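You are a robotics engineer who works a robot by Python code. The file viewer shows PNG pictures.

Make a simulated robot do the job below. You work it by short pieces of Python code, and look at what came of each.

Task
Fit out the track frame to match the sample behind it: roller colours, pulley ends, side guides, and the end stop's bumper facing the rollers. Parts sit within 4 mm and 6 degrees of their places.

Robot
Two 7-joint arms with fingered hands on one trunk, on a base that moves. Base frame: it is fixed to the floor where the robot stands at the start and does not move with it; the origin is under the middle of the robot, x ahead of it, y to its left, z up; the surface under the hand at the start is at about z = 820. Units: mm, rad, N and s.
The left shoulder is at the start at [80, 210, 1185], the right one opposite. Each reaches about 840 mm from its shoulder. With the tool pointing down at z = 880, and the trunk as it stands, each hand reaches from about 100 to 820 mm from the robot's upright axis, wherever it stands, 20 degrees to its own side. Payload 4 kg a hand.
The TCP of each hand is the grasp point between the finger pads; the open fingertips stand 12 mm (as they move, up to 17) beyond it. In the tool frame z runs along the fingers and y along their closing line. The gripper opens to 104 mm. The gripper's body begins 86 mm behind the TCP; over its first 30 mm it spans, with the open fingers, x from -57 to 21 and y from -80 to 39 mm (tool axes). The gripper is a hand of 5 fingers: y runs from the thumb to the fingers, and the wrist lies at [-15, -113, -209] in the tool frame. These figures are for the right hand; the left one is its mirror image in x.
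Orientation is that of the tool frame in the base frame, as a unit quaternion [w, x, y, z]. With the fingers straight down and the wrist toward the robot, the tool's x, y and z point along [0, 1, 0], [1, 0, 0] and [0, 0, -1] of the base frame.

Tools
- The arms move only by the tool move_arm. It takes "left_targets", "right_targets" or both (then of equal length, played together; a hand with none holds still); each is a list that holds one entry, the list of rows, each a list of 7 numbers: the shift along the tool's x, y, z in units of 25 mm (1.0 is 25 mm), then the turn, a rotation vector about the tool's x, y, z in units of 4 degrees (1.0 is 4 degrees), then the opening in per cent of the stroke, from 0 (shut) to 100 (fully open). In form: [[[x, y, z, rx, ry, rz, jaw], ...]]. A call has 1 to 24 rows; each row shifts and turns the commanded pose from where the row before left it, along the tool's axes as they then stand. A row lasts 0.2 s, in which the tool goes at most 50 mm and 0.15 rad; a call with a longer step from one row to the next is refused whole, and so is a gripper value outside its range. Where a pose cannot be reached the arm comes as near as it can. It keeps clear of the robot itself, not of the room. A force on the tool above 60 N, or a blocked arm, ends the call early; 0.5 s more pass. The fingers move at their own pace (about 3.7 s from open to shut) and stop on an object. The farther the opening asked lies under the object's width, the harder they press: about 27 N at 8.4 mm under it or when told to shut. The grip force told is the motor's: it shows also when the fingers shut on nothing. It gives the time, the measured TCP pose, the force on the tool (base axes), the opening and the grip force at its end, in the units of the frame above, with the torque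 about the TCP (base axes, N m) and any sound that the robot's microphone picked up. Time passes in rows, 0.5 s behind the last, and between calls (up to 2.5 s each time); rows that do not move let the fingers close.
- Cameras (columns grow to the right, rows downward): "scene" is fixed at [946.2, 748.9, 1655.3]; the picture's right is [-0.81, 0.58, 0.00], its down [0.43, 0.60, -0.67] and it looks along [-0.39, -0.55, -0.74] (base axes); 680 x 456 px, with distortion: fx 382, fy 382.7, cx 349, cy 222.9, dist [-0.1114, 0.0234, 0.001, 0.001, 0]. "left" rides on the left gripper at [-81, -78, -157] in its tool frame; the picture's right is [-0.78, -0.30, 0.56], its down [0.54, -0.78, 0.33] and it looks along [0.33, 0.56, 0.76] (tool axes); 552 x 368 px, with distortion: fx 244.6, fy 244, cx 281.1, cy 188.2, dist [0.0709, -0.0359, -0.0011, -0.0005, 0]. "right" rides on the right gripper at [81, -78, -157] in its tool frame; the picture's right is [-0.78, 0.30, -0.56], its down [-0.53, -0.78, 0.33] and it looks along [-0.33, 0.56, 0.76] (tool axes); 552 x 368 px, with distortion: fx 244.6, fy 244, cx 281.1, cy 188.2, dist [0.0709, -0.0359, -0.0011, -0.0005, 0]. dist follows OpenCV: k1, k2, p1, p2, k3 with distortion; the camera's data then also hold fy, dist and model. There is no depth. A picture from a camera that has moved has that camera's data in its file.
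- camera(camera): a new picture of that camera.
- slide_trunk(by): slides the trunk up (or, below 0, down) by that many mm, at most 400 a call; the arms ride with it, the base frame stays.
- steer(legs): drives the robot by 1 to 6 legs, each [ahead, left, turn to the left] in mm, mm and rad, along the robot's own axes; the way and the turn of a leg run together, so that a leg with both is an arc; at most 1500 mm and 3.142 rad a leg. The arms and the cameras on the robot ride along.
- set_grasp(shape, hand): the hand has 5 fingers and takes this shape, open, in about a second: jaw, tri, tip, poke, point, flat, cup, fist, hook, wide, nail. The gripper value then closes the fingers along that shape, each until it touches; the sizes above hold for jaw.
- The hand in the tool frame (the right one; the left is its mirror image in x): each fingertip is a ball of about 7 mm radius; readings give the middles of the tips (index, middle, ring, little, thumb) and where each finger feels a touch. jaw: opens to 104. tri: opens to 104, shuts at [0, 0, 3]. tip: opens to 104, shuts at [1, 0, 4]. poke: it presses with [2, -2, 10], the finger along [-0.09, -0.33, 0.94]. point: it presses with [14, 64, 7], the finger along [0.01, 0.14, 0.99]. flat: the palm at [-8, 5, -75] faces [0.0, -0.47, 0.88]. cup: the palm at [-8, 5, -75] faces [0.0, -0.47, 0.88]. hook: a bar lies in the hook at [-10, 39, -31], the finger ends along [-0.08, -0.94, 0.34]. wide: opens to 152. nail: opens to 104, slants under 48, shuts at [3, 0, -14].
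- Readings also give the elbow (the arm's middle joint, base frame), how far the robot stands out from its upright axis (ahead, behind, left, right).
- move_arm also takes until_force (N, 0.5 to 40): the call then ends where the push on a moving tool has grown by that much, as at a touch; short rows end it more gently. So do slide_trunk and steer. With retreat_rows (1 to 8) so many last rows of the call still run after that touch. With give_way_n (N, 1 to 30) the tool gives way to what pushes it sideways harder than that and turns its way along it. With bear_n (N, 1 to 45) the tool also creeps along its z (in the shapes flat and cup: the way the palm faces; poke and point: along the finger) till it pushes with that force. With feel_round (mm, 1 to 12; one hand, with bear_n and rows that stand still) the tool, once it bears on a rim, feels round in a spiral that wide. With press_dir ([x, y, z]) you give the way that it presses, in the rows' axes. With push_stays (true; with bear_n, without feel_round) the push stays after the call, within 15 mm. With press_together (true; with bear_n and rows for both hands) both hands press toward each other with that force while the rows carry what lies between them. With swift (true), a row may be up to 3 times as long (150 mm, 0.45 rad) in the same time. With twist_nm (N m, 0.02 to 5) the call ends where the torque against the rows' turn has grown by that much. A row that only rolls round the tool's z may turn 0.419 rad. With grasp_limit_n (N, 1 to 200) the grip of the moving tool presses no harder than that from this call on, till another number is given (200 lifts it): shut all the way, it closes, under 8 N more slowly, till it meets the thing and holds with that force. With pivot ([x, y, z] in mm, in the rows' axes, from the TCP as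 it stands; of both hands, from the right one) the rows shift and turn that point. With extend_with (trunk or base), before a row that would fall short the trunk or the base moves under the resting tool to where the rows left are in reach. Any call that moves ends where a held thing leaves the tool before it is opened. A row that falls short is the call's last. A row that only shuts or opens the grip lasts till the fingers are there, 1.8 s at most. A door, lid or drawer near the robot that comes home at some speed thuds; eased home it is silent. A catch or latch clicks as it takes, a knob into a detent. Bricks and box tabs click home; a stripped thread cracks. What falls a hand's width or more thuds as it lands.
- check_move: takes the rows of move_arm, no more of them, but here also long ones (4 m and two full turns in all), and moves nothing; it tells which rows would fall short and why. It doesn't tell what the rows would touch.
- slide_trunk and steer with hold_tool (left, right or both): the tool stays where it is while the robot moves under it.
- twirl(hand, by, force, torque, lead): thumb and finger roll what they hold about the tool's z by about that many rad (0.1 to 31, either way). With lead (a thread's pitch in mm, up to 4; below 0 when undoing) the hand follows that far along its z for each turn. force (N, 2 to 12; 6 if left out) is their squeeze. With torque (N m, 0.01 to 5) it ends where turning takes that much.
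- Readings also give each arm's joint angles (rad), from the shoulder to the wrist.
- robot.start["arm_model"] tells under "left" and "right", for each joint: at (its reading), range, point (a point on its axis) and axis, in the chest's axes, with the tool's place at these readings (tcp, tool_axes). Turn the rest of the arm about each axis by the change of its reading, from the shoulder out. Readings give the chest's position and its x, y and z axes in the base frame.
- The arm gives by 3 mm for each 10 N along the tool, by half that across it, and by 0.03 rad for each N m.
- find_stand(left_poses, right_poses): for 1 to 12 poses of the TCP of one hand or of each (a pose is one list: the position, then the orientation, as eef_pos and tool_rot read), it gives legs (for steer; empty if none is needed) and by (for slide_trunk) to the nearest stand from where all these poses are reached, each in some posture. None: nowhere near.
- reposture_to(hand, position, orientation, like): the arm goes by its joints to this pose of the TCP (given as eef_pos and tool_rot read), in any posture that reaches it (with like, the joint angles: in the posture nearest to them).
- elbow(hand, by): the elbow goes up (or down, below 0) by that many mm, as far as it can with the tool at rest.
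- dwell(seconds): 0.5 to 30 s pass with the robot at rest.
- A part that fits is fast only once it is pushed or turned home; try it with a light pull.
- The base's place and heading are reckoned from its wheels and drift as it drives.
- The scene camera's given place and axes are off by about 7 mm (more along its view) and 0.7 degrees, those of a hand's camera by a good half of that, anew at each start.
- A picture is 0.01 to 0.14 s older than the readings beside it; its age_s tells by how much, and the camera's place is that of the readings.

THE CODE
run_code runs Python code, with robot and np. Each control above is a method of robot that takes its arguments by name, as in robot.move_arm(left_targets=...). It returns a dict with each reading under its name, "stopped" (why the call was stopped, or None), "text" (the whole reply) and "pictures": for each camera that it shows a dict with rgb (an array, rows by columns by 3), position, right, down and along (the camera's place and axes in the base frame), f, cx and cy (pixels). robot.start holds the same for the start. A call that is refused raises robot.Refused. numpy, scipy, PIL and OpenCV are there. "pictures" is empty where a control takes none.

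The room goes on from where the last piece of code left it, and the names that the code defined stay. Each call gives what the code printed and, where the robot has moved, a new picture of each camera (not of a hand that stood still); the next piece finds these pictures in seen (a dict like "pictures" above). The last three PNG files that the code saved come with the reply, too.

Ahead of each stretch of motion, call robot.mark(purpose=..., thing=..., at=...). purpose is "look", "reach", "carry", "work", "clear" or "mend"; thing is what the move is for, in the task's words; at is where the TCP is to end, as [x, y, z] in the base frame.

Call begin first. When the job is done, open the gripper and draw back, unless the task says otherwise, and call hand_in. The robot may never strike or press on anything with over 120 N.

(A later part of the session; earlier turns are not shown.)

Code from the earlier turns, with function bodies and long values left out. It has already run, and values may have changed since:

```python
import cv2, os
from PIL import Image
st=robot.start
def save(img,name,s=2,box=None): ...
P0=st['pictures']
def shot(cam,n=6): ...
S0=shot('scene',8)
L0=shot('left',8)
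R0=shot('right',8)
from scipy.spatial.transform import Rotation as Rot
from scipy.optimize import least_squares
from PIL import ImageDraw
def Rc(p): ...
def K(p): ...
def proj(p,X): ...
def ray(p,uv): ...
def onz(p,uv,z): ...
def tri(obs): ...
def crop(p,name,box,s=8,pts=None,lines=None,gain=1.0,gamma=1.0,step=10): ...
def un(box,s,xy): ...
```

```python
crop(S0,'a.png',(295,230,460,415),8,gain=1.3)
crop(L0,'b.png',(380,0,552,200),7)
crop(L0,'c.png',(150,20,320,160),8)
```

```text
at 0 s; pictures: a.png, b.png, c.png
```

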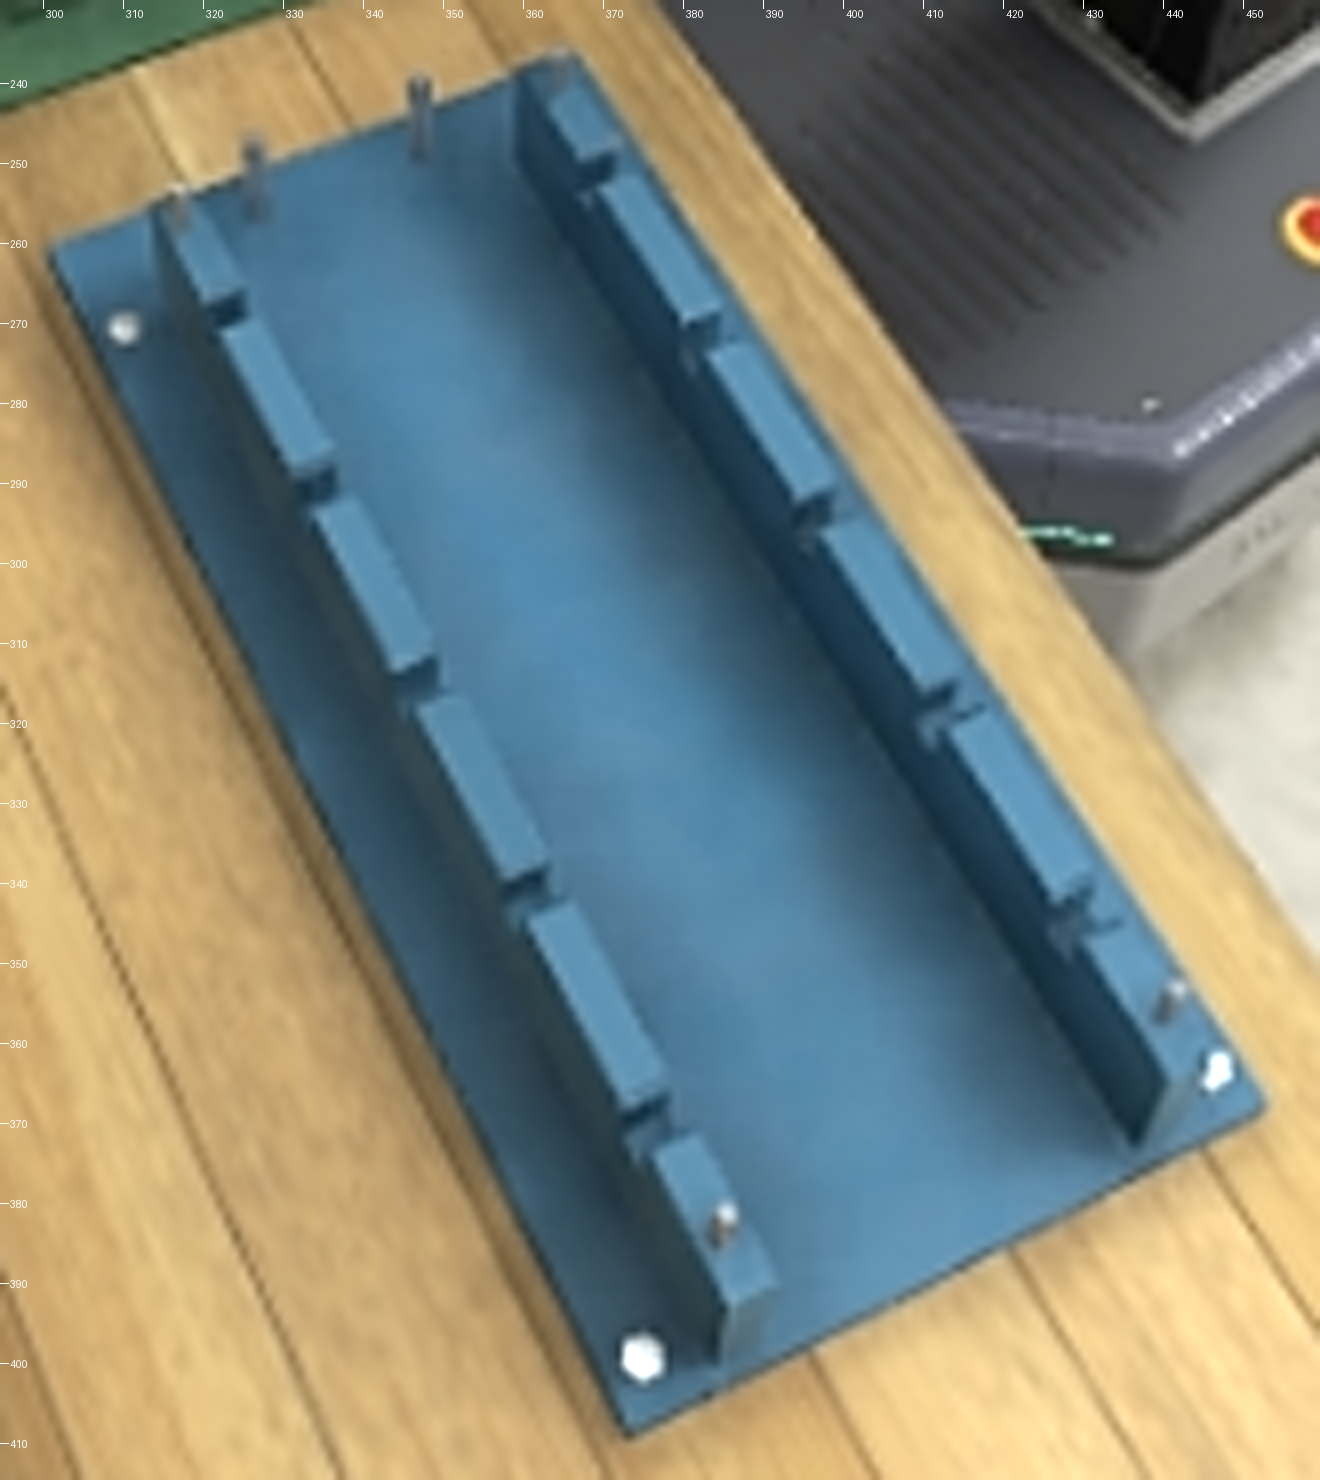

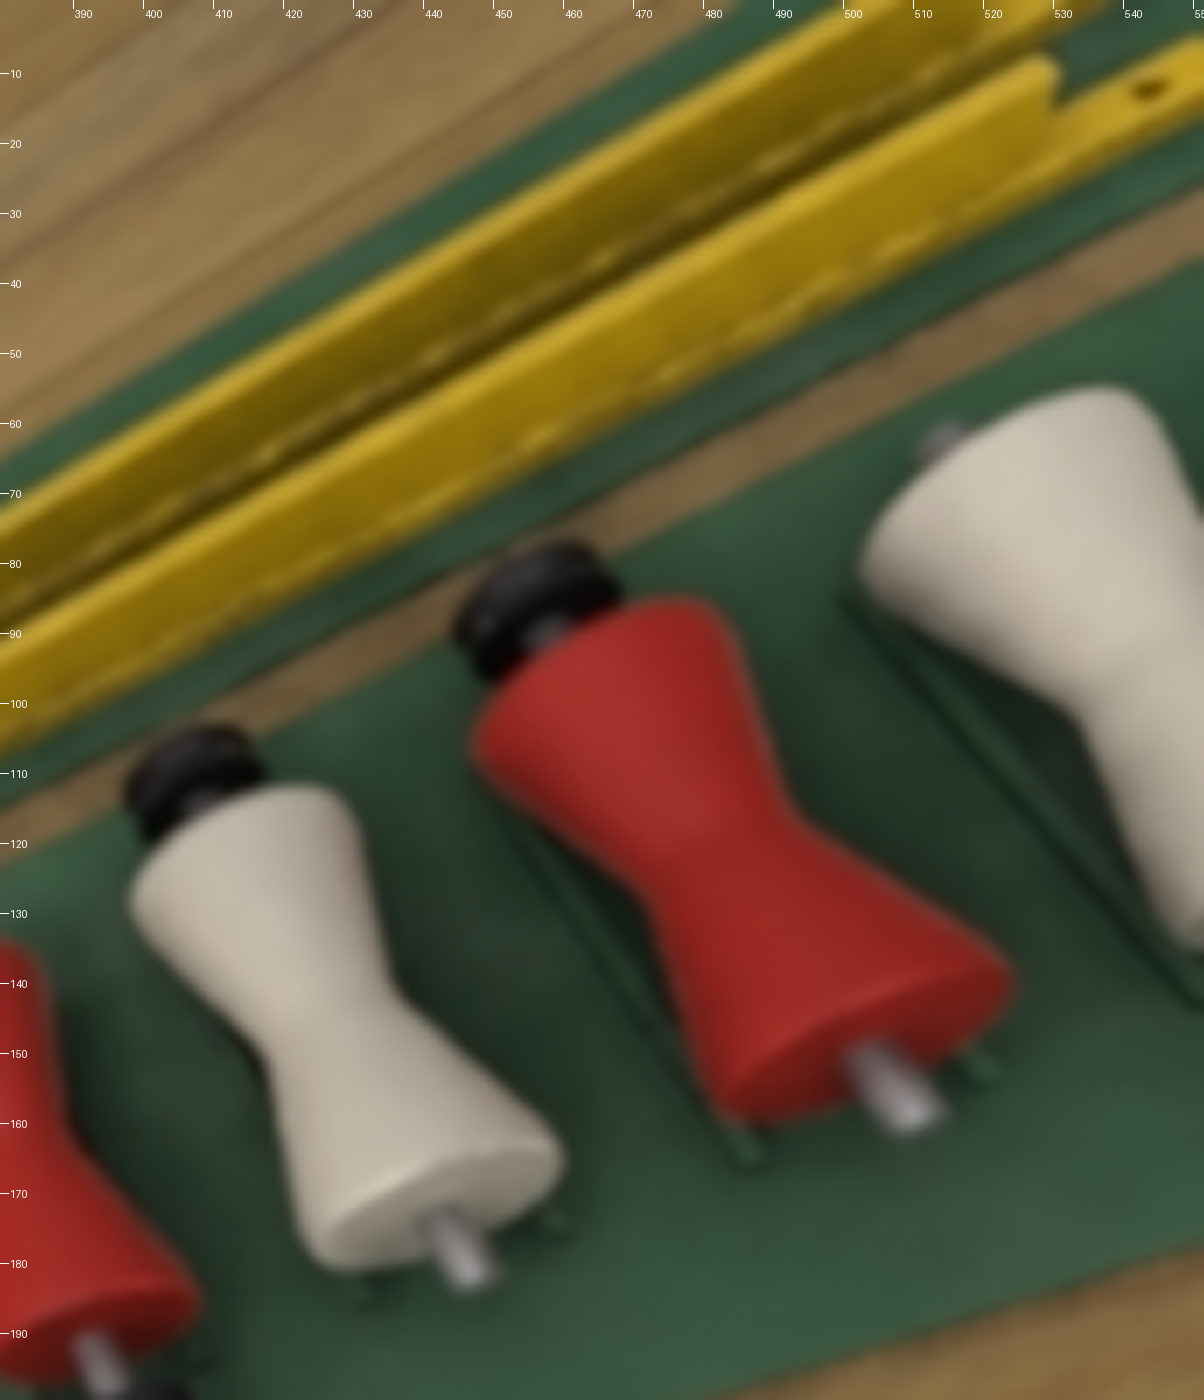

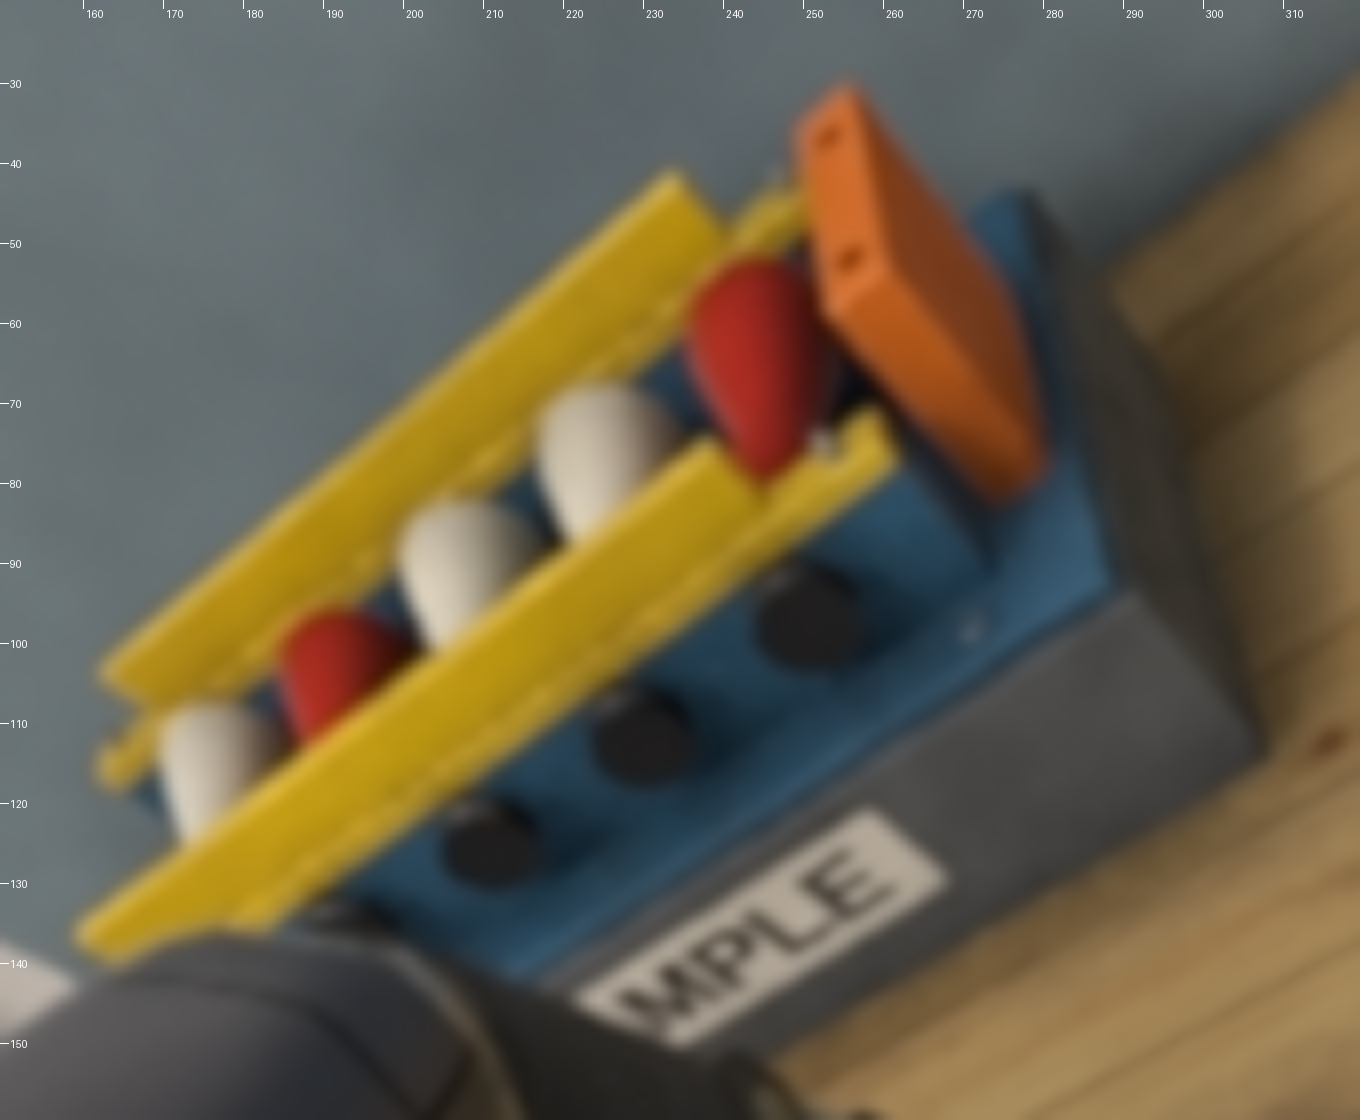

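```python
VIEWS={'S0':('scene',S0),'L0':('left',L0),'R0':('right',R0)}
OBS=[]
def add(view,box,s,d,sig=0.35):
    for k,xy in d.items(): OBS.append((view,k,un(box,s,xy),sig))
add('S0',(195,110),8,dict(m1_fl=(727,1095),m1_nl=(1293,892),m1_fr=(413,397),m2_nl=(668,1112),m2_nr=(360,409),m2_fr=(71,497),
  g1_l=(574,1049),g2_l=(441,1072),es_a=(466,157),es_b=(543,89),knot1=(620,967),knot2=(400,1314),dot_l=(371,1116),dot_r=(165,519),ses_n=(15,1159)))
add('S0',(295,230),8,dict(f_fr=(47,250),bolt_fr=(124,327),ep_f_top=(253,143),ep_n_top=(420,84),ep_f_bot=(257,213),ep_n_bot=(420,155),gp_fr_top=(177,192),gp_nr_top=(561,56),
  f_fl=(628,1437),f_nl=(1268,1104),bolt_fl=(643,1357),gp_fl_top=(727,1213),gp_nl_top=(1177,990)))
add('L0',(200,80),7,dict(m1_fl=(1008,436),m1_nl=(1243,1066),m2_nl=(995,391),m2_fl=(897,126),g1_l=(1046,275),g2_l=(1037,162),knot1=(1217,291),knot2=(812,229),dot_l=(1019,123),
  f_fr=(840,567),f_nr=(1008,1134),bolt_fr=(732,640),ep_f_top=(776,720),ep_n_top=(822,896),ep_f_bot=(838,765),ep_n_bot=(884,934),gp_fr_top=(627,633),gp_nr_top=(711,1025),bolt_nr=(851,1139)))
add('L0',(380,0),7,dict(g1_r=(1149,89)))
add('L0',(150,20),8,dict(ses_n=(849,259),ses_f=(827,136)))
add('S0',(130,230),4,dict(ses_f=(157,136)))
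add('R0',(0,10),5,dict(m1_fl=(117,159),m1_fr=(1086,967),m1_nr=(673,1452),m2_nl=(178,143),m2_fl=(492,41),m2_fr=(1260,761),m2_nr=(1114,935),g1_l=(310,163),g2_l=(446,147),g1_r=(1069,819),g2_r=(1145,774),
  es_a=(1176,1085),es_b=(1187,1254),knot1=(353,314),dot_l=(504,138),dot_r=(1166,743)))
CORR={c:np.zeros(6) for c in ('scene','left','right')}
def cor(p,cam,c=None):
    c=CORR[cam] if c is None else c
    R=Rc(p); U,_,Vt=np.linalg.svd(R); R=U@Vt
    R2=Rot.from_rotvec(c[3:]).as_matrix().T@R
    q=dict(p); q['position']=p['position']+c[:3]@R; q['right'],q['down'],q['along']=R2
    return q
GROUPS={'mat':['m1_fl','m1_nl','m1_fr','m1_nr','m2_nl','m2_nr','m2_fr','m2_fl'],'tab':['knot1','knot2'],'g':['g1_l','g2_l','g1_r','g2_r'],'es':['es_a','es_b'],'f':['f_fr','f_fl','f_nl','f_nr'],
 'bolt':['bolt_fr','bolt_fl','bolt_nr'],'ept':['ep_f_top','ep_n_top'],'epb':['ep_f_bot','ep_n_bot'],'gpt':['gp_fr_top','gp_nr_top','gp_fl_top','gp_nl_top'],'ses':['ses_n','ses_f'],'dot':['dot_l','dot_r']}
EXTRA=[]
VC={}
def BA(verbose=True):
    names=sorted({o[1] for o in OBS}); idx={n:i for i,n in enumerate(names)}
    X0=[]
    for n in names:
        ob=[(cor(VIEWS[v][1],VIEWS[v][0]),uv) for v,k,uv,s in OBS if k==n]
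        X0.append(tri(ob)[0] if len(ob)>1 else onz(ob[0][0],ob[0][1],830))
    cams=['scene','left','right']; hv=[v for v in VIEWS if VIEWS[v][0]!='scene' and any(o[0]==v for o in OBS)]
    nv=len(hv)
    byv={v:[o for o in OBS if o[0]==v] for v in VIEWS}; byv={v:o for v,o in byv.items() if o}
    def unpack(x):
        C={c:x[6*i:6*i+6] for i,c in enumerate(cams)}
        V={v:x[18+6*i:24+6*i] for i,v in enumerate(hv)}
        return C,V,x[18+6*nv:].reshape(-1,3)
    def res(x):
        C,V,X=unpack(x);r=[]
        for v,ob in byv.items():
            cam,p=VIEWS[v];q=cor(p,cam,C[cam]+V.get(v,0))
            r.append(((proj(q,X[[idx[o[1]] for o in ob]])-np.array([o[2] for o in ob]))/np.array([o[3] for o in ob])[:,None]).ravel())
        r.append(C['scene']/np.array([4,4,7,.007,.007,.007]))
        for c in cams[1:]: r.append(C[c]/np.array([2.3,2.3,3.5,.004,.004,.004]))
        for v in hv: r.append(V[v]/np.array([.6,.6,.6,.0015,.0015,.0015]))
        for g,l in GROUPS.items():
            z=np.array([X[idx[n],2] for n in l if n in idx]); r.append((z-z.mean())/0.3)
        D={n:X[i] for n,i in idx.items()}
        for e in EXTRA: r.append(np.atleast_1d(e(D)))
        return np.concatenate(r)
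    x0=np.r_[np.concatenate([CORR[c] for c in cams]),np.zeros(6*nv),np.ravel(X0)]
    sc=np.r_[np.tile([1,1,1,.002,.002,.002],3+nv),np.ones(3*len(names))]
    s=least_squares(res,x0,loss='soft_l1',f_scale=2,x_scale=sc)
    C,V,X=unpack(s.x)
    for c in cams: CORR[c]=C[c]
    VC.update(V)
    sd=np.sqrt(np.diag(np.linalg.pinv(s.jac.T@s.jac)))[18+6*nv:].reshape(-1,3)
    PT={n:X[i] for n,i in idx.items()}
    print('cost',s.cost,len(s.fun)-len(x0))
    for c in cams: print(c,C[c][:3],np.degrees(C[c][3:]))
    for v in hv: print(v,V[v][:3],np.degrees(V[v][3:]))
    if verbose:
        for n in names:
            e=[(v,np.round(proj(cor(VIEWS[v][1],VIEWS[v][0],C[VIEWS[v][0]]+V.get(v,0)),PT[n])[0]-uv,1).tolist()) for v,k,uv,sg in OBS if k==n]
            print(n,PT[n].round(1),sd[idx[n]].round(1),[a for a in e if np.abs(a[1]).max()>0.5])
    return PT
PT=BA()
```

```text
cost 14.720312962060136 64
scene [-3.18  1.06  1.28] [-0.07 -0.05 -0.1 ]
left [1.75 1.58 2.93] [-0.28  0.09  0.13]
right [ 1.13 -1.28 -6.85] [ 0.16 -0.05  0.  ]
L0 [0.11 0.1  0.08] [-0.03  0.01  0.02]
R0 [ 0.07 -0.08 -0.14] [ 0.02 -0.01  0.  ]
bolt_fl [758.7 573.7 832.4] [3.5 4.  4.2] []
bolt_fr [696.5 216.1 832.4] [3.2 2.6 4.2] []
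bolt_nr [520.1 248.6 832.4] [2.7 2.7 4.2] []
dot_l [814.3  42.6 828.7] [3.6 2.4 4.3] []
dot_r [ 752.  -302.2  828.7] [3.6 3.3 4.3] []
ep_f_bot [633.4 201.8 829.2] [2.9 2.5 4.2] []
ep_f_top [634.7 203.2 869.7] [2.9 2.5 3.9] []
ep_n_bot [573.5 212.8 829.1] [2.8 2.5 4.2] []
ep_n_top [574.9 213.9 869.6] [2.7 2.5 3.9] []
es_a [ 571.5 -356.5  905.2] [3.  3.4 4.4] []
es_b [ 519.5 -386.3  905.1] [2.9 3.6 4.4] []
f_fl [773.2 586.6 827.8] [3.5 4.1 4.3] []
f_fr [699.5 171.5 827.8] [3.2 2.5 4.3] []
f_nl [575.9 621.  827.8] [3.3 4.3 4.3] []
f_nr [501.  206.1 827.8] [2.6 2.5 4.3] []
g1_l [744.1  64.  836.6] [3.3 2.3 4.1] []
g1_r [ 682.1 -281.5  836.7] [3.1 3.1 4.1] []
g2_l [786.9  45.9 836.6] [3.4 2.3 4.2] []
g2_r [ 724.7 -299.7  836.6] [3.5 3.2 4.2] []
gp_fl_top [735.6 572.1 898. ] [3.3 4.  3.8] []
gp_fr_top [675.5 226.4 898.1] [3.  2.5 3.7] []
gp_nl_top [605.  595.7 898. ] [3.1 4.1 3.8] []
gp_nr_top [544.4 250.2 898. ] [2.6 2.6 3.7] []
knot1 [709.2  25.5 822.1] [3.2 2.3 4.3] []
knot2 [841.5 120.5 822.3] [3.7 2.6 4.3] []
m1_fl [707.3 102.7 824.5] [3.2 2.3 4.3] []
m1_fr [ 631.  -320.8  824.5] [3.2 3.3 4.3] []
m1_nl [489.  140.4 824.5] [2.6 2.3 4.3] []
m1_nr [ 414.9 -281.8  824.5] [2.8 2.9 4.3] []
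m2_fl [856.2  76.1 824.5] [4.  2.5 4.3] []
m2_fr [ 778.9 -347.6  824.5] [3.8 3.6 4.3] []
m2_nl [727.   97.8 824.5] [3.2 2.3 4.3] []
m2_nr [ 652.  -325.2  824.5] [3.3 3.3 4.3] []
ses_f [ 989.4  139.5 1005.2] [4.2 2.6 3.4] []
ses_n [ 930.1  150.4 1005.2] [3.9 2.5 3.4] []
at 0 s; pictures: none, as the robot has not moved
```

```python
def V(v):
    cam,p=VIEWS[v]; return cor(p,cam,CORR[cam]+VC.get(v,0))
s0,l0,r0=V('S0'),V('L0'),V('R0')
def frame_axes():
    global FO,FU,FV
    FO=np.mean([PT[k] for k in GROUPS['gpt']],0);FO[2]=0
    FV=PT['gp_fl_top']+PT['gp_nl_top']-PT['gp_fr_top']-PT['gp_nr_top'];FV[2]=0;FV/=np.linalg.norm(FV);FU=np.array([FV[1],-FV[0],0])
frame_axes()
EZ=np.array([0,0,1.])
toF=lambda X:np.array([(X-FO)@FU,(X-FO)@FV,X[2]])
frF=lambda u,v,z:FO+u*FU+v*FV+z*EZ
print(FO,FU,np.degrees(np.arctan2(FU[1],FU[0])))
for k in PT: print(k,toF(PT[k]).round(1))
b=(295,230)
# wall top height from pin feet
for nm,xy in (('gp_fl_top',(720,1238)),('gp_nl_top',(1167,1013))):
    for z in (876,880,884): print(nm,z,toF(onz(s0,un(b,8,xy),z)))
print('far wall')
for xy in [(208,304),(243,291),(219,329),(254,317),(296,479),(334,465),(310,508),(347,495),(394,674),(434,657),(413,706),(452,690),(503,883),(545,866),(524,917),(567,900),(622,1114),(667,1095),(649,1150),(693,1132),(733,1302),(778,1283),(150,203)]:
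    print(toF(onz(s0,un(b,8,xy),880)))
print('near wall')
for xy in [(583,158),(614,148),(594,186),(626,174),(686,322),(719,311),(704,351),(737,338),(799,500),(834,487),(818,531),(853,517),(920,694),(956,680),(943,728),(984,707),(1053,905),(1082,940),(1119,922),(1165,1076),(516,66)]:
    print(toF(onz(s0,un(b,8,xy),880)))
print('left cam slots')
for xy in [(568,710),(404,788),(255,861),(117,929),(638,1078),(452,1150)]:
    print(toF(onz(l0,un((200,80),7,xy),880)))
print('rollers')
bs=(195,110)
A=lambda xy:(s0,un(bs,8,xy)); Bq=lambda xy:(r0,un((0,10),5,xy)); Cq=lambda xy:(l0,un((380,0),7,xy)); Dq=lambda xy:(l0,un((200,80),7,xy))
for nm,ob in dict(r3tip=[A((985,511)),Bq((117,909)),Cq((915,1118))],r2tip=[A((1066,636)),Cq((472,1276))],r1tip=[A((752,897)),Bq((148,262))],r4tip=[A((557,502)),Bq((778,775))],r5tip=[A((507,395)),Bq((951,915))],
   r1w=[A((965,829)),Dq((1275,598))],r2w=[A((878,686)),Bq((132,560)),Cq((329,1024))],r3w=[A((806,564)),Bq((375,752)),Cq((720,857))],r4w=[A((739,449)),Bq((603,918))],r5w=[A((682,345)),Bq((808,1062))],
   f1l=[Bq((373,165)),Dq((1094,180))],f1r=[Bq((1041,757)),Cq((1050,62))],f2l=[Bq((508,148)),Dq((1083,68))]).items():
    X,e=tri(ob);print(nm,X,toF(X),e)
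```

```text
[640.13 411.1    0.  ] [ 0.99 -0.17  0.  ] -9.91385123204416
bolt_fl [ 88.8 180.6 832.4]
bolt_fr [  89.1 -182.4  832.4]
bolt_nr [ -90.3 -180.7  832.4]
dot_l [ 235.  -333.   828.7]
dot_r [ 233.  -683.4  828.7]
ep_f_bot [  29.4 -207.3  829.2]
ep_f_top [  30.5 -205.7  869.7]
ep_n_bot [ -31.5 -206.8  829.1]
ep_n_top [ -30.3 -205.5  869.6]
es_a [  64.5 -768.   905.2]
es_b [  18.5 -806.3  905.1]
f_fl [100.9 195.8 827.8]
f_fr [  99.8 -225.8  827.8]
f_nl [-99.4 195.7 827.8]
f_nr [-101.8 -225.9  827.8]
g1_l [ 162.2 -324.   836.6]
g1_r [ 160.6 -675.   836.7]
g2_l [ 207.5 -334.4  836.6]
g2_r [ 205.6 -685.6  836.6]
gp_fl_top [ 66.4 175.  898. ]
gp_fr_top [  66.6 -175.9  898.1]
gp_nl_top [-66.4 175.8 898. ]
gp_nr_top [ -66.6 -175.   898. ]
knot1 [ 134.4 -367.9  822.1]
knot2 [ 248.4 -251.5  822.3]
m1_fl [ 119.3 -292.3  824.5]
m1_fr [ 117.  -722.6  824.5]
m1_nl [-102.2 -292.7  824.5]
m1_nr [-102.6 -721.4  824.5]
m2_fl [ 270.5 -292.8  824.5]
m2_fr [ 267.4 -723.5  824.5]
m2_nl [ 139.5 -293.6  824.5]
m2_nr [ 138.5 -723.3  824.5]
ses_f [ 390.8 -207.5 1005.2]
ses_n [ 330.6 -206.9 1005.2]
gp_fl_top 876 [ 65.79 173.76 876.  ]
gp_fl_top 880 [ 66.72 174.84 880.  ]
gp_fl_top 884 [ 67.65 175.92 884.  ]
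gp_nl_top 876 [-69.44 173.95 876.  ]
gp_nl_top 880 [-67.82 175.03 880.  ]
gp_nl_top 884 [-66.2  176.11 884.  ]
far wall
[  70.57 -145.55  880.  ]
[  58.82 -145.43  880.  ]
[  71.16 -135.41  880.  ]
[  59.63 -134.92  880.  ]
[ 71.61 -75.84 880.  ]
[ 59.43 -75.45 880.  ]
[ 71.94 -64.93 880.  ]
[ 60.26 -64.32 880.  ]
[ 72.8   -4.83 880.  ]
[ 60.26  -4.84 880.  ]
[ 72.25   6.58 880.  ]
[ 60.2    6.78 880.  ]
[ 73.12  65.17 880.  ]
[ 60.67  65.66 880.  ]
[ 72.4   76.36 880.  ]
[ 59.8   77.01 880.  ]
[ 73.95 135.7  880.  ]
[ 61.14 136.3  880.  ]
[ 72.14 147.08 880.  ]
[ 59.78 147.84 880.  ]
[ 71.52 190.28 880.  ]
[ 59.17 191.08 880.  ]
[  72.06 -189.74  880.  ]
near wall
[ -60.69 -146.55  880.  ]
[ -71.62 -145.87  880.  ]
[ -58.63 -134.94  880.  ]
[ -70.14 -134.81  880.  ]
[-59.78 -75.77 880.  ]
[-70.98 -74.98 880.  ]
[-59.57 -63.88 880.  ]
[-71.05 -63.71 880.  ]
[-59.2   -5.09 880.  ]
[-70.79  -4.46 880.  ]
[-58.92   6.53 880.  ]
[-70.6   6.9 880. ]
[-58.07  65.31 880.  ]
[-69.56  66.01 880.  ]
[-58.33  77.27 880.  ]
[-72.18  76.77 880.  ]
[-57.28 135.74 880.  ]
[-58.83 147.69 880.  ]
[-70.61 147.81 880.  ]
[-57.67 189.19 880.  ]
[ -58.49 -190.38  880.  ]
left cam slots
[  62.17 -139.32  880.  ]
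[ 63.41 -69.08 880.  ]
[ 63.76   1.36 880.  ]
[ 63.9   72.68 880.  ]
[ -66.88 -139.35  880.  ]
[-67.39 -69.42 880.  ]
rollers
r3tip [485.31 -77.12 855.19] [ -68.46 -507.59  855.19] [array([-0.2, -0.1]), array([ 0.1, -0.1]), array([-0.1,  0.7])]
r2tip [499.69   3.67 855.44] [ -68.2  -425.53  855.44] [array([-0.3, -0.1]), array([-0.2,  0.6])]
r1tip [663.71  52.43 853.89] [  84.98 -349.25  853.89] [array([0.2, 0. ]), array([ 0.4, -0.1])]
r4tip [ 622.09 -183.45  854.08] [  84.58 -588.78  854.08] [array([0.2, 0.1]), array([ 0.4, -0.1])]
r5tip [ 607.94 -260.77  853.23] [  83.96 -667.38  853.23] [array([-0., -0.]), array([-0.,  0.])]
r1w [586.23  67.4  855.63] [   6.08 -347.85  855.63] [array([-0.6, -0.3]), array([-0.3,  1. ])]
r2w [573.45 -11.82 856.29] [   7.12 -428.09  856.29] [array([-0. ,  0.2]), array([-0.8, -0.4]), array([ 0.7, -0.4])]
r3w [559.07 -91.4  854.2 ] [   6.66 -508.96  854.2 ] [array([ 0., -0.]), array([ 0.4, -0.4]), array([0.3, 0.3])]
r4w [ 545.49 -170.17  853.68] [   6.84 -588.89  853.68] [array([0.1, 0. ]), array([ 0.2, -0.1])]
r5w [ 532.42 -247.24  853.93] [   7.23 -667.06  853.93] [array([-0.3, -0.1]), array([-0.7,  0.3])]
f1l [741.    38.06 862.82] [ 163.59 -350.11  862.82] [array([ 0.2, -0.5]), array([0.3, 0.3])]
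f1r [ 684.94 -255.97  863.8 ] [ 158.99 -649.4   863.8 ] [array([ 0.1, -0.2]), array([0.2, 0.2])]
f2l [783.75  20.68 861.94] [ 208.69 -359.86  861.94] [array([ 0.1, -0.1]), array([0.1, 0.1])]
at 0 s; pictures: none, as the robot has not moved
```

```python
def circ(c,ax,r,n=24):
    ax=np.array(ax,float);ax/=np.linalg.norm(ax);a=np.cross(ax,[0.3,0.2,1]);a/=np.linalg.norm(a);b=np.cross(ax,a)
    t=np.linspace(0,2*np.pi,n+1);return np.array(c)+r*(np.outer(np.cos(t),a)+np.outer(np.sin(t),b))
def box(c,R,h):
    R=np.array(R,float);L=[]
    P=lambda s:np.array(c)+(np.array(s)*h)@R
    for sz in (-1,1): L.append([P((a,b,sz)) for a,b in ((-1,-1),(1,-1),(1,1),(-1,1),(-1,-1))])
    for a,b in ((-1,-1),(1,-1),(1,1),(-1,1)): L.append([P((a,b,-1)),P((a,b,1))])
    return L
def roller(c,ax,hl=56,R=26,rw=15):
    # ax points toward the pulley
    c=np.array(c,float);ax=np.array(ax,float)
    return [circ(c+ax*s,ax,r) for s,r in ((-76,4),(-hl,4),(-hl,R),(0,rw),(hl,R),(hl,4),(78,4),(78,15),(88,15))]
def guide(c,R):
    # c: middle of the underside; R rows: across, along, up
    R=np.array(R,float);c=np.array(c,float)
    return box(c+R[2]*6,R,np.array([7,190,6]))+box(c+R[2]*25,R,np.array([4,150,13]))+[circ(c+R[2]*12+R[1]*s,R[2],3.5,12) for s in(-175,175)]
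RV=[-348,-428,-508.5,-588.5,-667.5];SG=[-1,1,1,-1,-1]
L=[]
for v,sg in zip(RV,SG): L+=roller(frF(7.5,v,854),FU*sg)
for a,b_ in (('g1_l','g1_r'),('g2_l','g2_r')):
    d=PT[a]-PT[b_];d/=np.linalg.norm(d);c=(PT[a]+PT[b_])/2-12*EZ
    L+=guide(c,[np.cross(d,EZ),d,EZ])
d=PT['es_a']-PT['es_b'];d[2]=0;d/=np.linalg.norm(d);c=(PT['es_a']+PT['es_b'])/2
print(c,np.degrees(np.arctan2(d[1],d[0])))
L+=box(c-EZ*42,[d,np.cross(EZ,d),EZ],np.array([43,9,42]))
crop(r0,'a.png',(0,10,260,305),5,lines=L)
crop(r0,'b.png',(40,20,130,80),14)
crop(r0,'c.png',(180,125,260,200),16)
```

```text
[ 545.49 -371.44  905.13] 29.840566546746256
at 0 s; pictures: a.png, b.png, c.png
```

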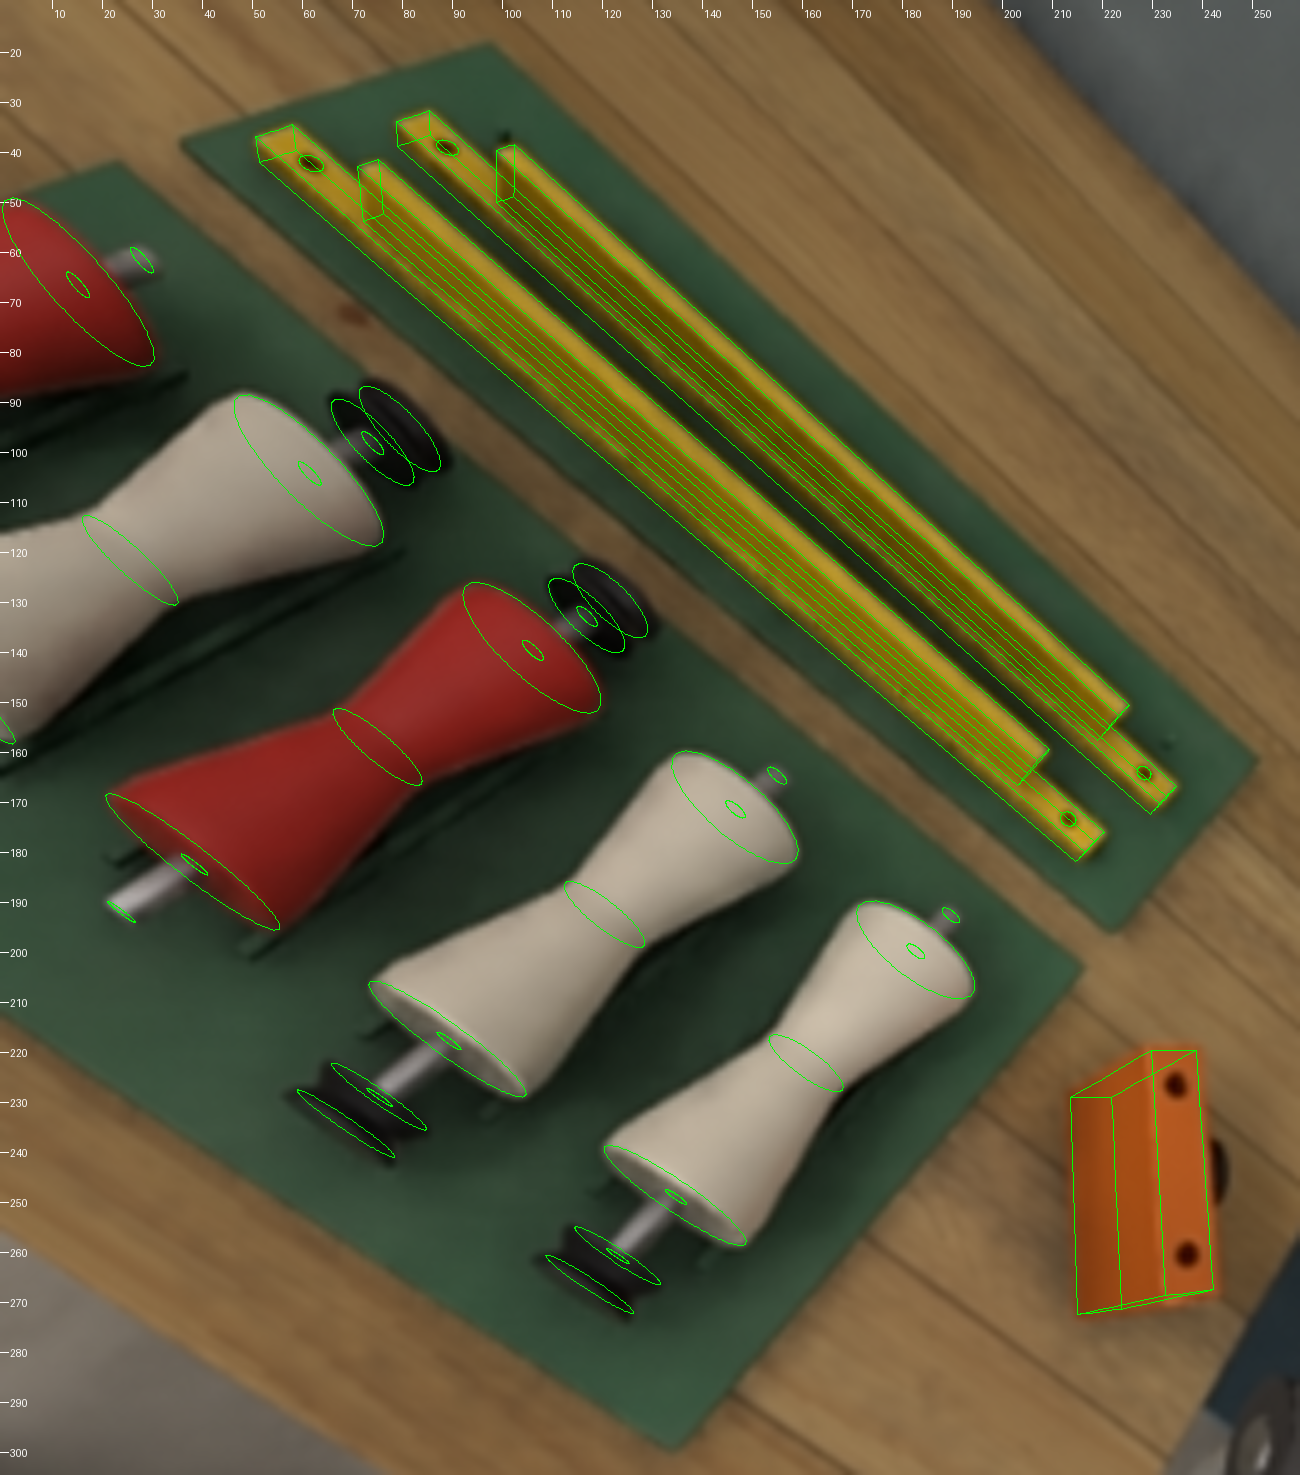

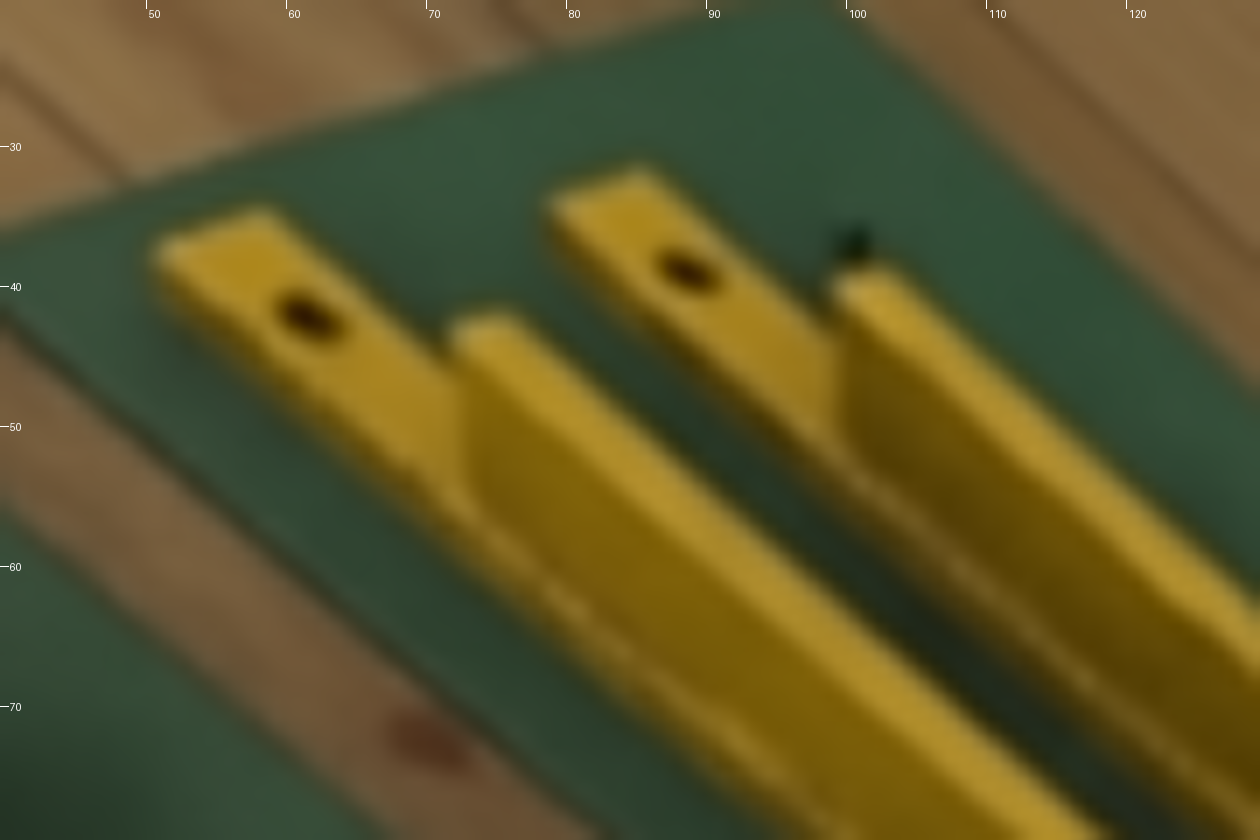

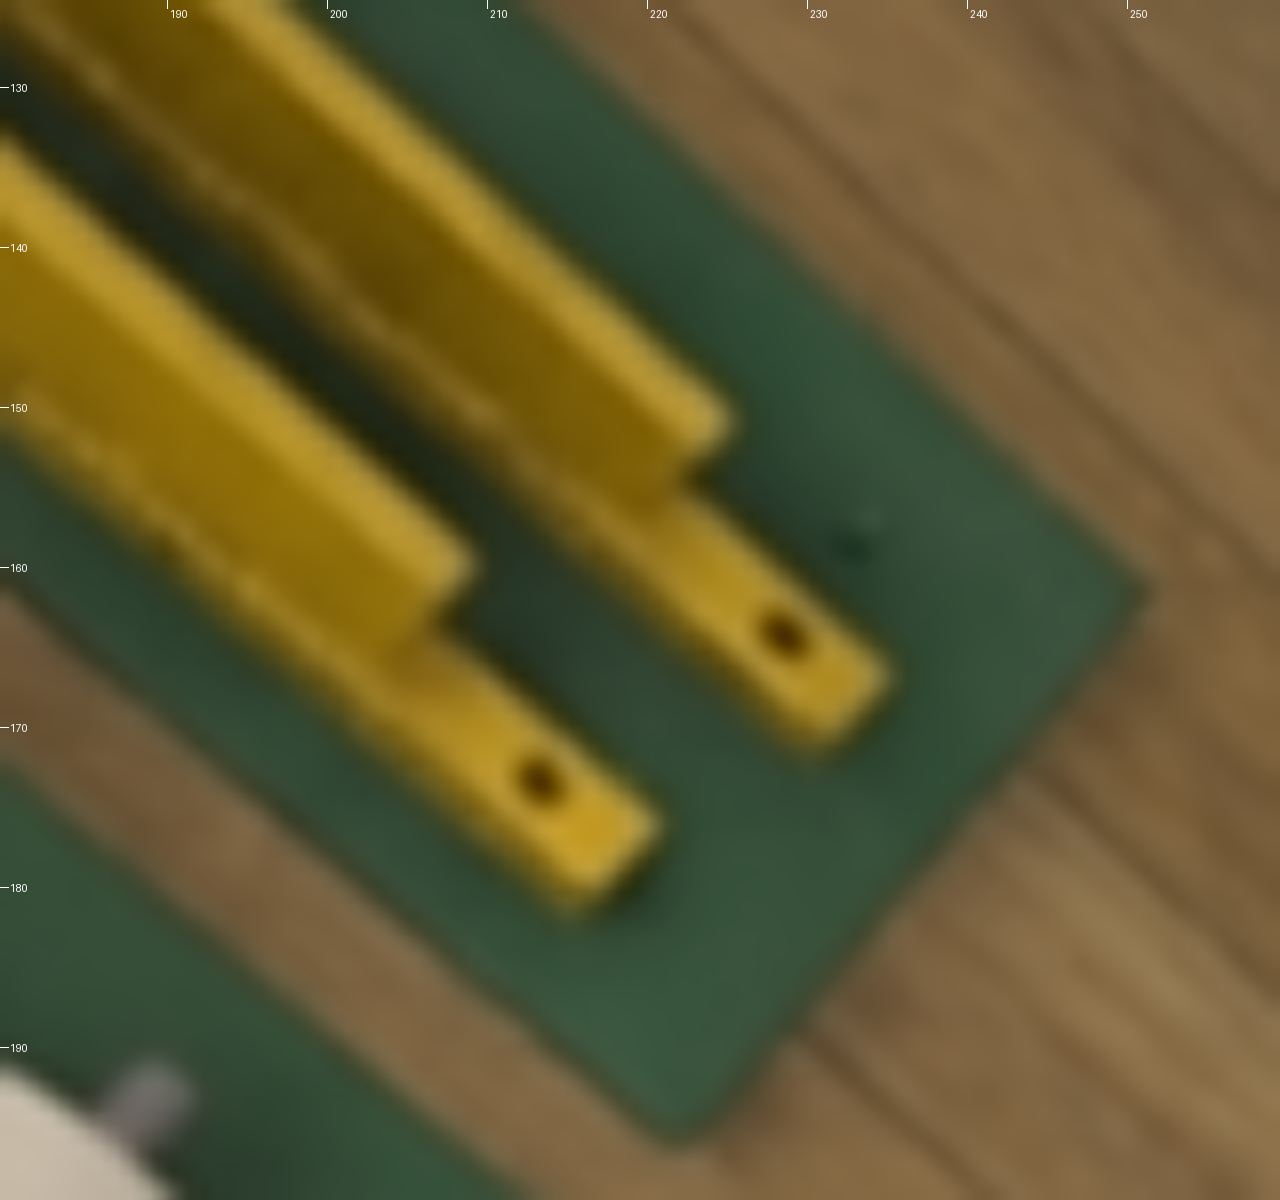

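```python
crop(s0,'a.png',(155,240,240,320),14,gain=1.3)
def onplane(p,uv,X0,n):
    d=ray(p,uv);return p['position']+d*((X0-p['position'])@n)/(d@n)
for vv in (-197,-191): print('bumper',toF(onplane(s0,un((130,230),4,(227,159)),frF(0,vv,0),FV)),toF(onplane(s0,un((130,230),4,(202,163)),frF(0,vv,0),FV)),toF(onplane(s0,un((130,230),4,(251,153)),frF(0,vv,0),FV)))
print('sample pulleys',[toF(tri([(s0,un((130,230),4,a)),(l0,un((150,20),8,b_))])[0]) for a,b_ in (((420,203),(809,622)),((455,305),(640,738)),((490,420),(490,848)))])
print('edge',toF(onz(s0,un((195,110),8,(848,92)),822)),toF(onz(s0,(1277/2.4,1093/2.4),822)))
for xy in ((897,537),(970,492),(1060,680),(1137,640),(1133,560)): print('base',onz(s0,(xy[0]/2.4,xy[1]/2.4),230))
def Rdown(yaw):
    y=np.array([np.cos(yaw),np.sin(yaw),0]);z=-EZ;return np.c_[np.cross(y,z),y,z]
def quat(R):
    q=Rot.from_matrix(R).as_quat();return [q[3],q[0],q[1],q[2]]
def qR(q): return Rot.from_quat([q[1],q[2],q[3],q[0]]).as_matrix()
AU=np.arctan2(FU[1],FU[0]);D=np.radians
POS=[(frF(7,-348,856),AU-D(90)),(frF(7,-668,856),AU-D(90)),(frF(0,0,876),AU-D(90)),(frF(0,-140,876),AU-D(90)),(frF(0,70,876),AU+D(90)),(frF(0,140,876),AU+D(90)),(frF(206,-510,856),AU),(frF(66,0,912),AU),(frF(-66,0,912),AU)]
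ES=[(np.array([545,-371,897.]),D(-60)),(frF(0,-206,905),AU+D(90))]
pl=lambda L:[list(map(float,list(p)+quat(Rdown(a)))) for p,a in L]
print(robot.find_stand(left_poses=pl(POS))['text'])
print(robot.find_stand(left_poses=pl(POS+ES))['text'])
print(robot.find_stand(left_poses=pl(POS),right_poses=pl(ES))['text'])
```

```text
bumper [ 362.25 -197.    981.  ] [ 374.89 -197.    984.72] [ 349.45 -197.    979.1 ]
bumper [ 361.05 -191.    987.94] [ 373.56 -191.    991.63] [ 348.39 -191.    986.06]
sample pulleys [array([ 272.93, -142.34,  957.19]), array([272.71, -71.65, 958.66]), array([273.9 ,  -1.06, 957.87])]
edge [-141.32 -866.91  822.  ] [-139.12  416.78  822.  ]
base [  99.61 -228.86  230.  ]
base [-113.17 -240.72  230.  ]
base [ 72.52 227.01 230.  ]
base [-113.26  249.58  230.  ]
base [-259.91  105.51  230.  ]
legs: [[225.0, 0.0, 0.0]]
by: 0.0
legs: [[225.0, 0.0, 0.0], [0.0, 0.0, -0.262]]
by: 0.0
legs: [[225.0, 0.0, 0.0]]
by: 0.0
at 0 s; pictures: scene, a.png
```

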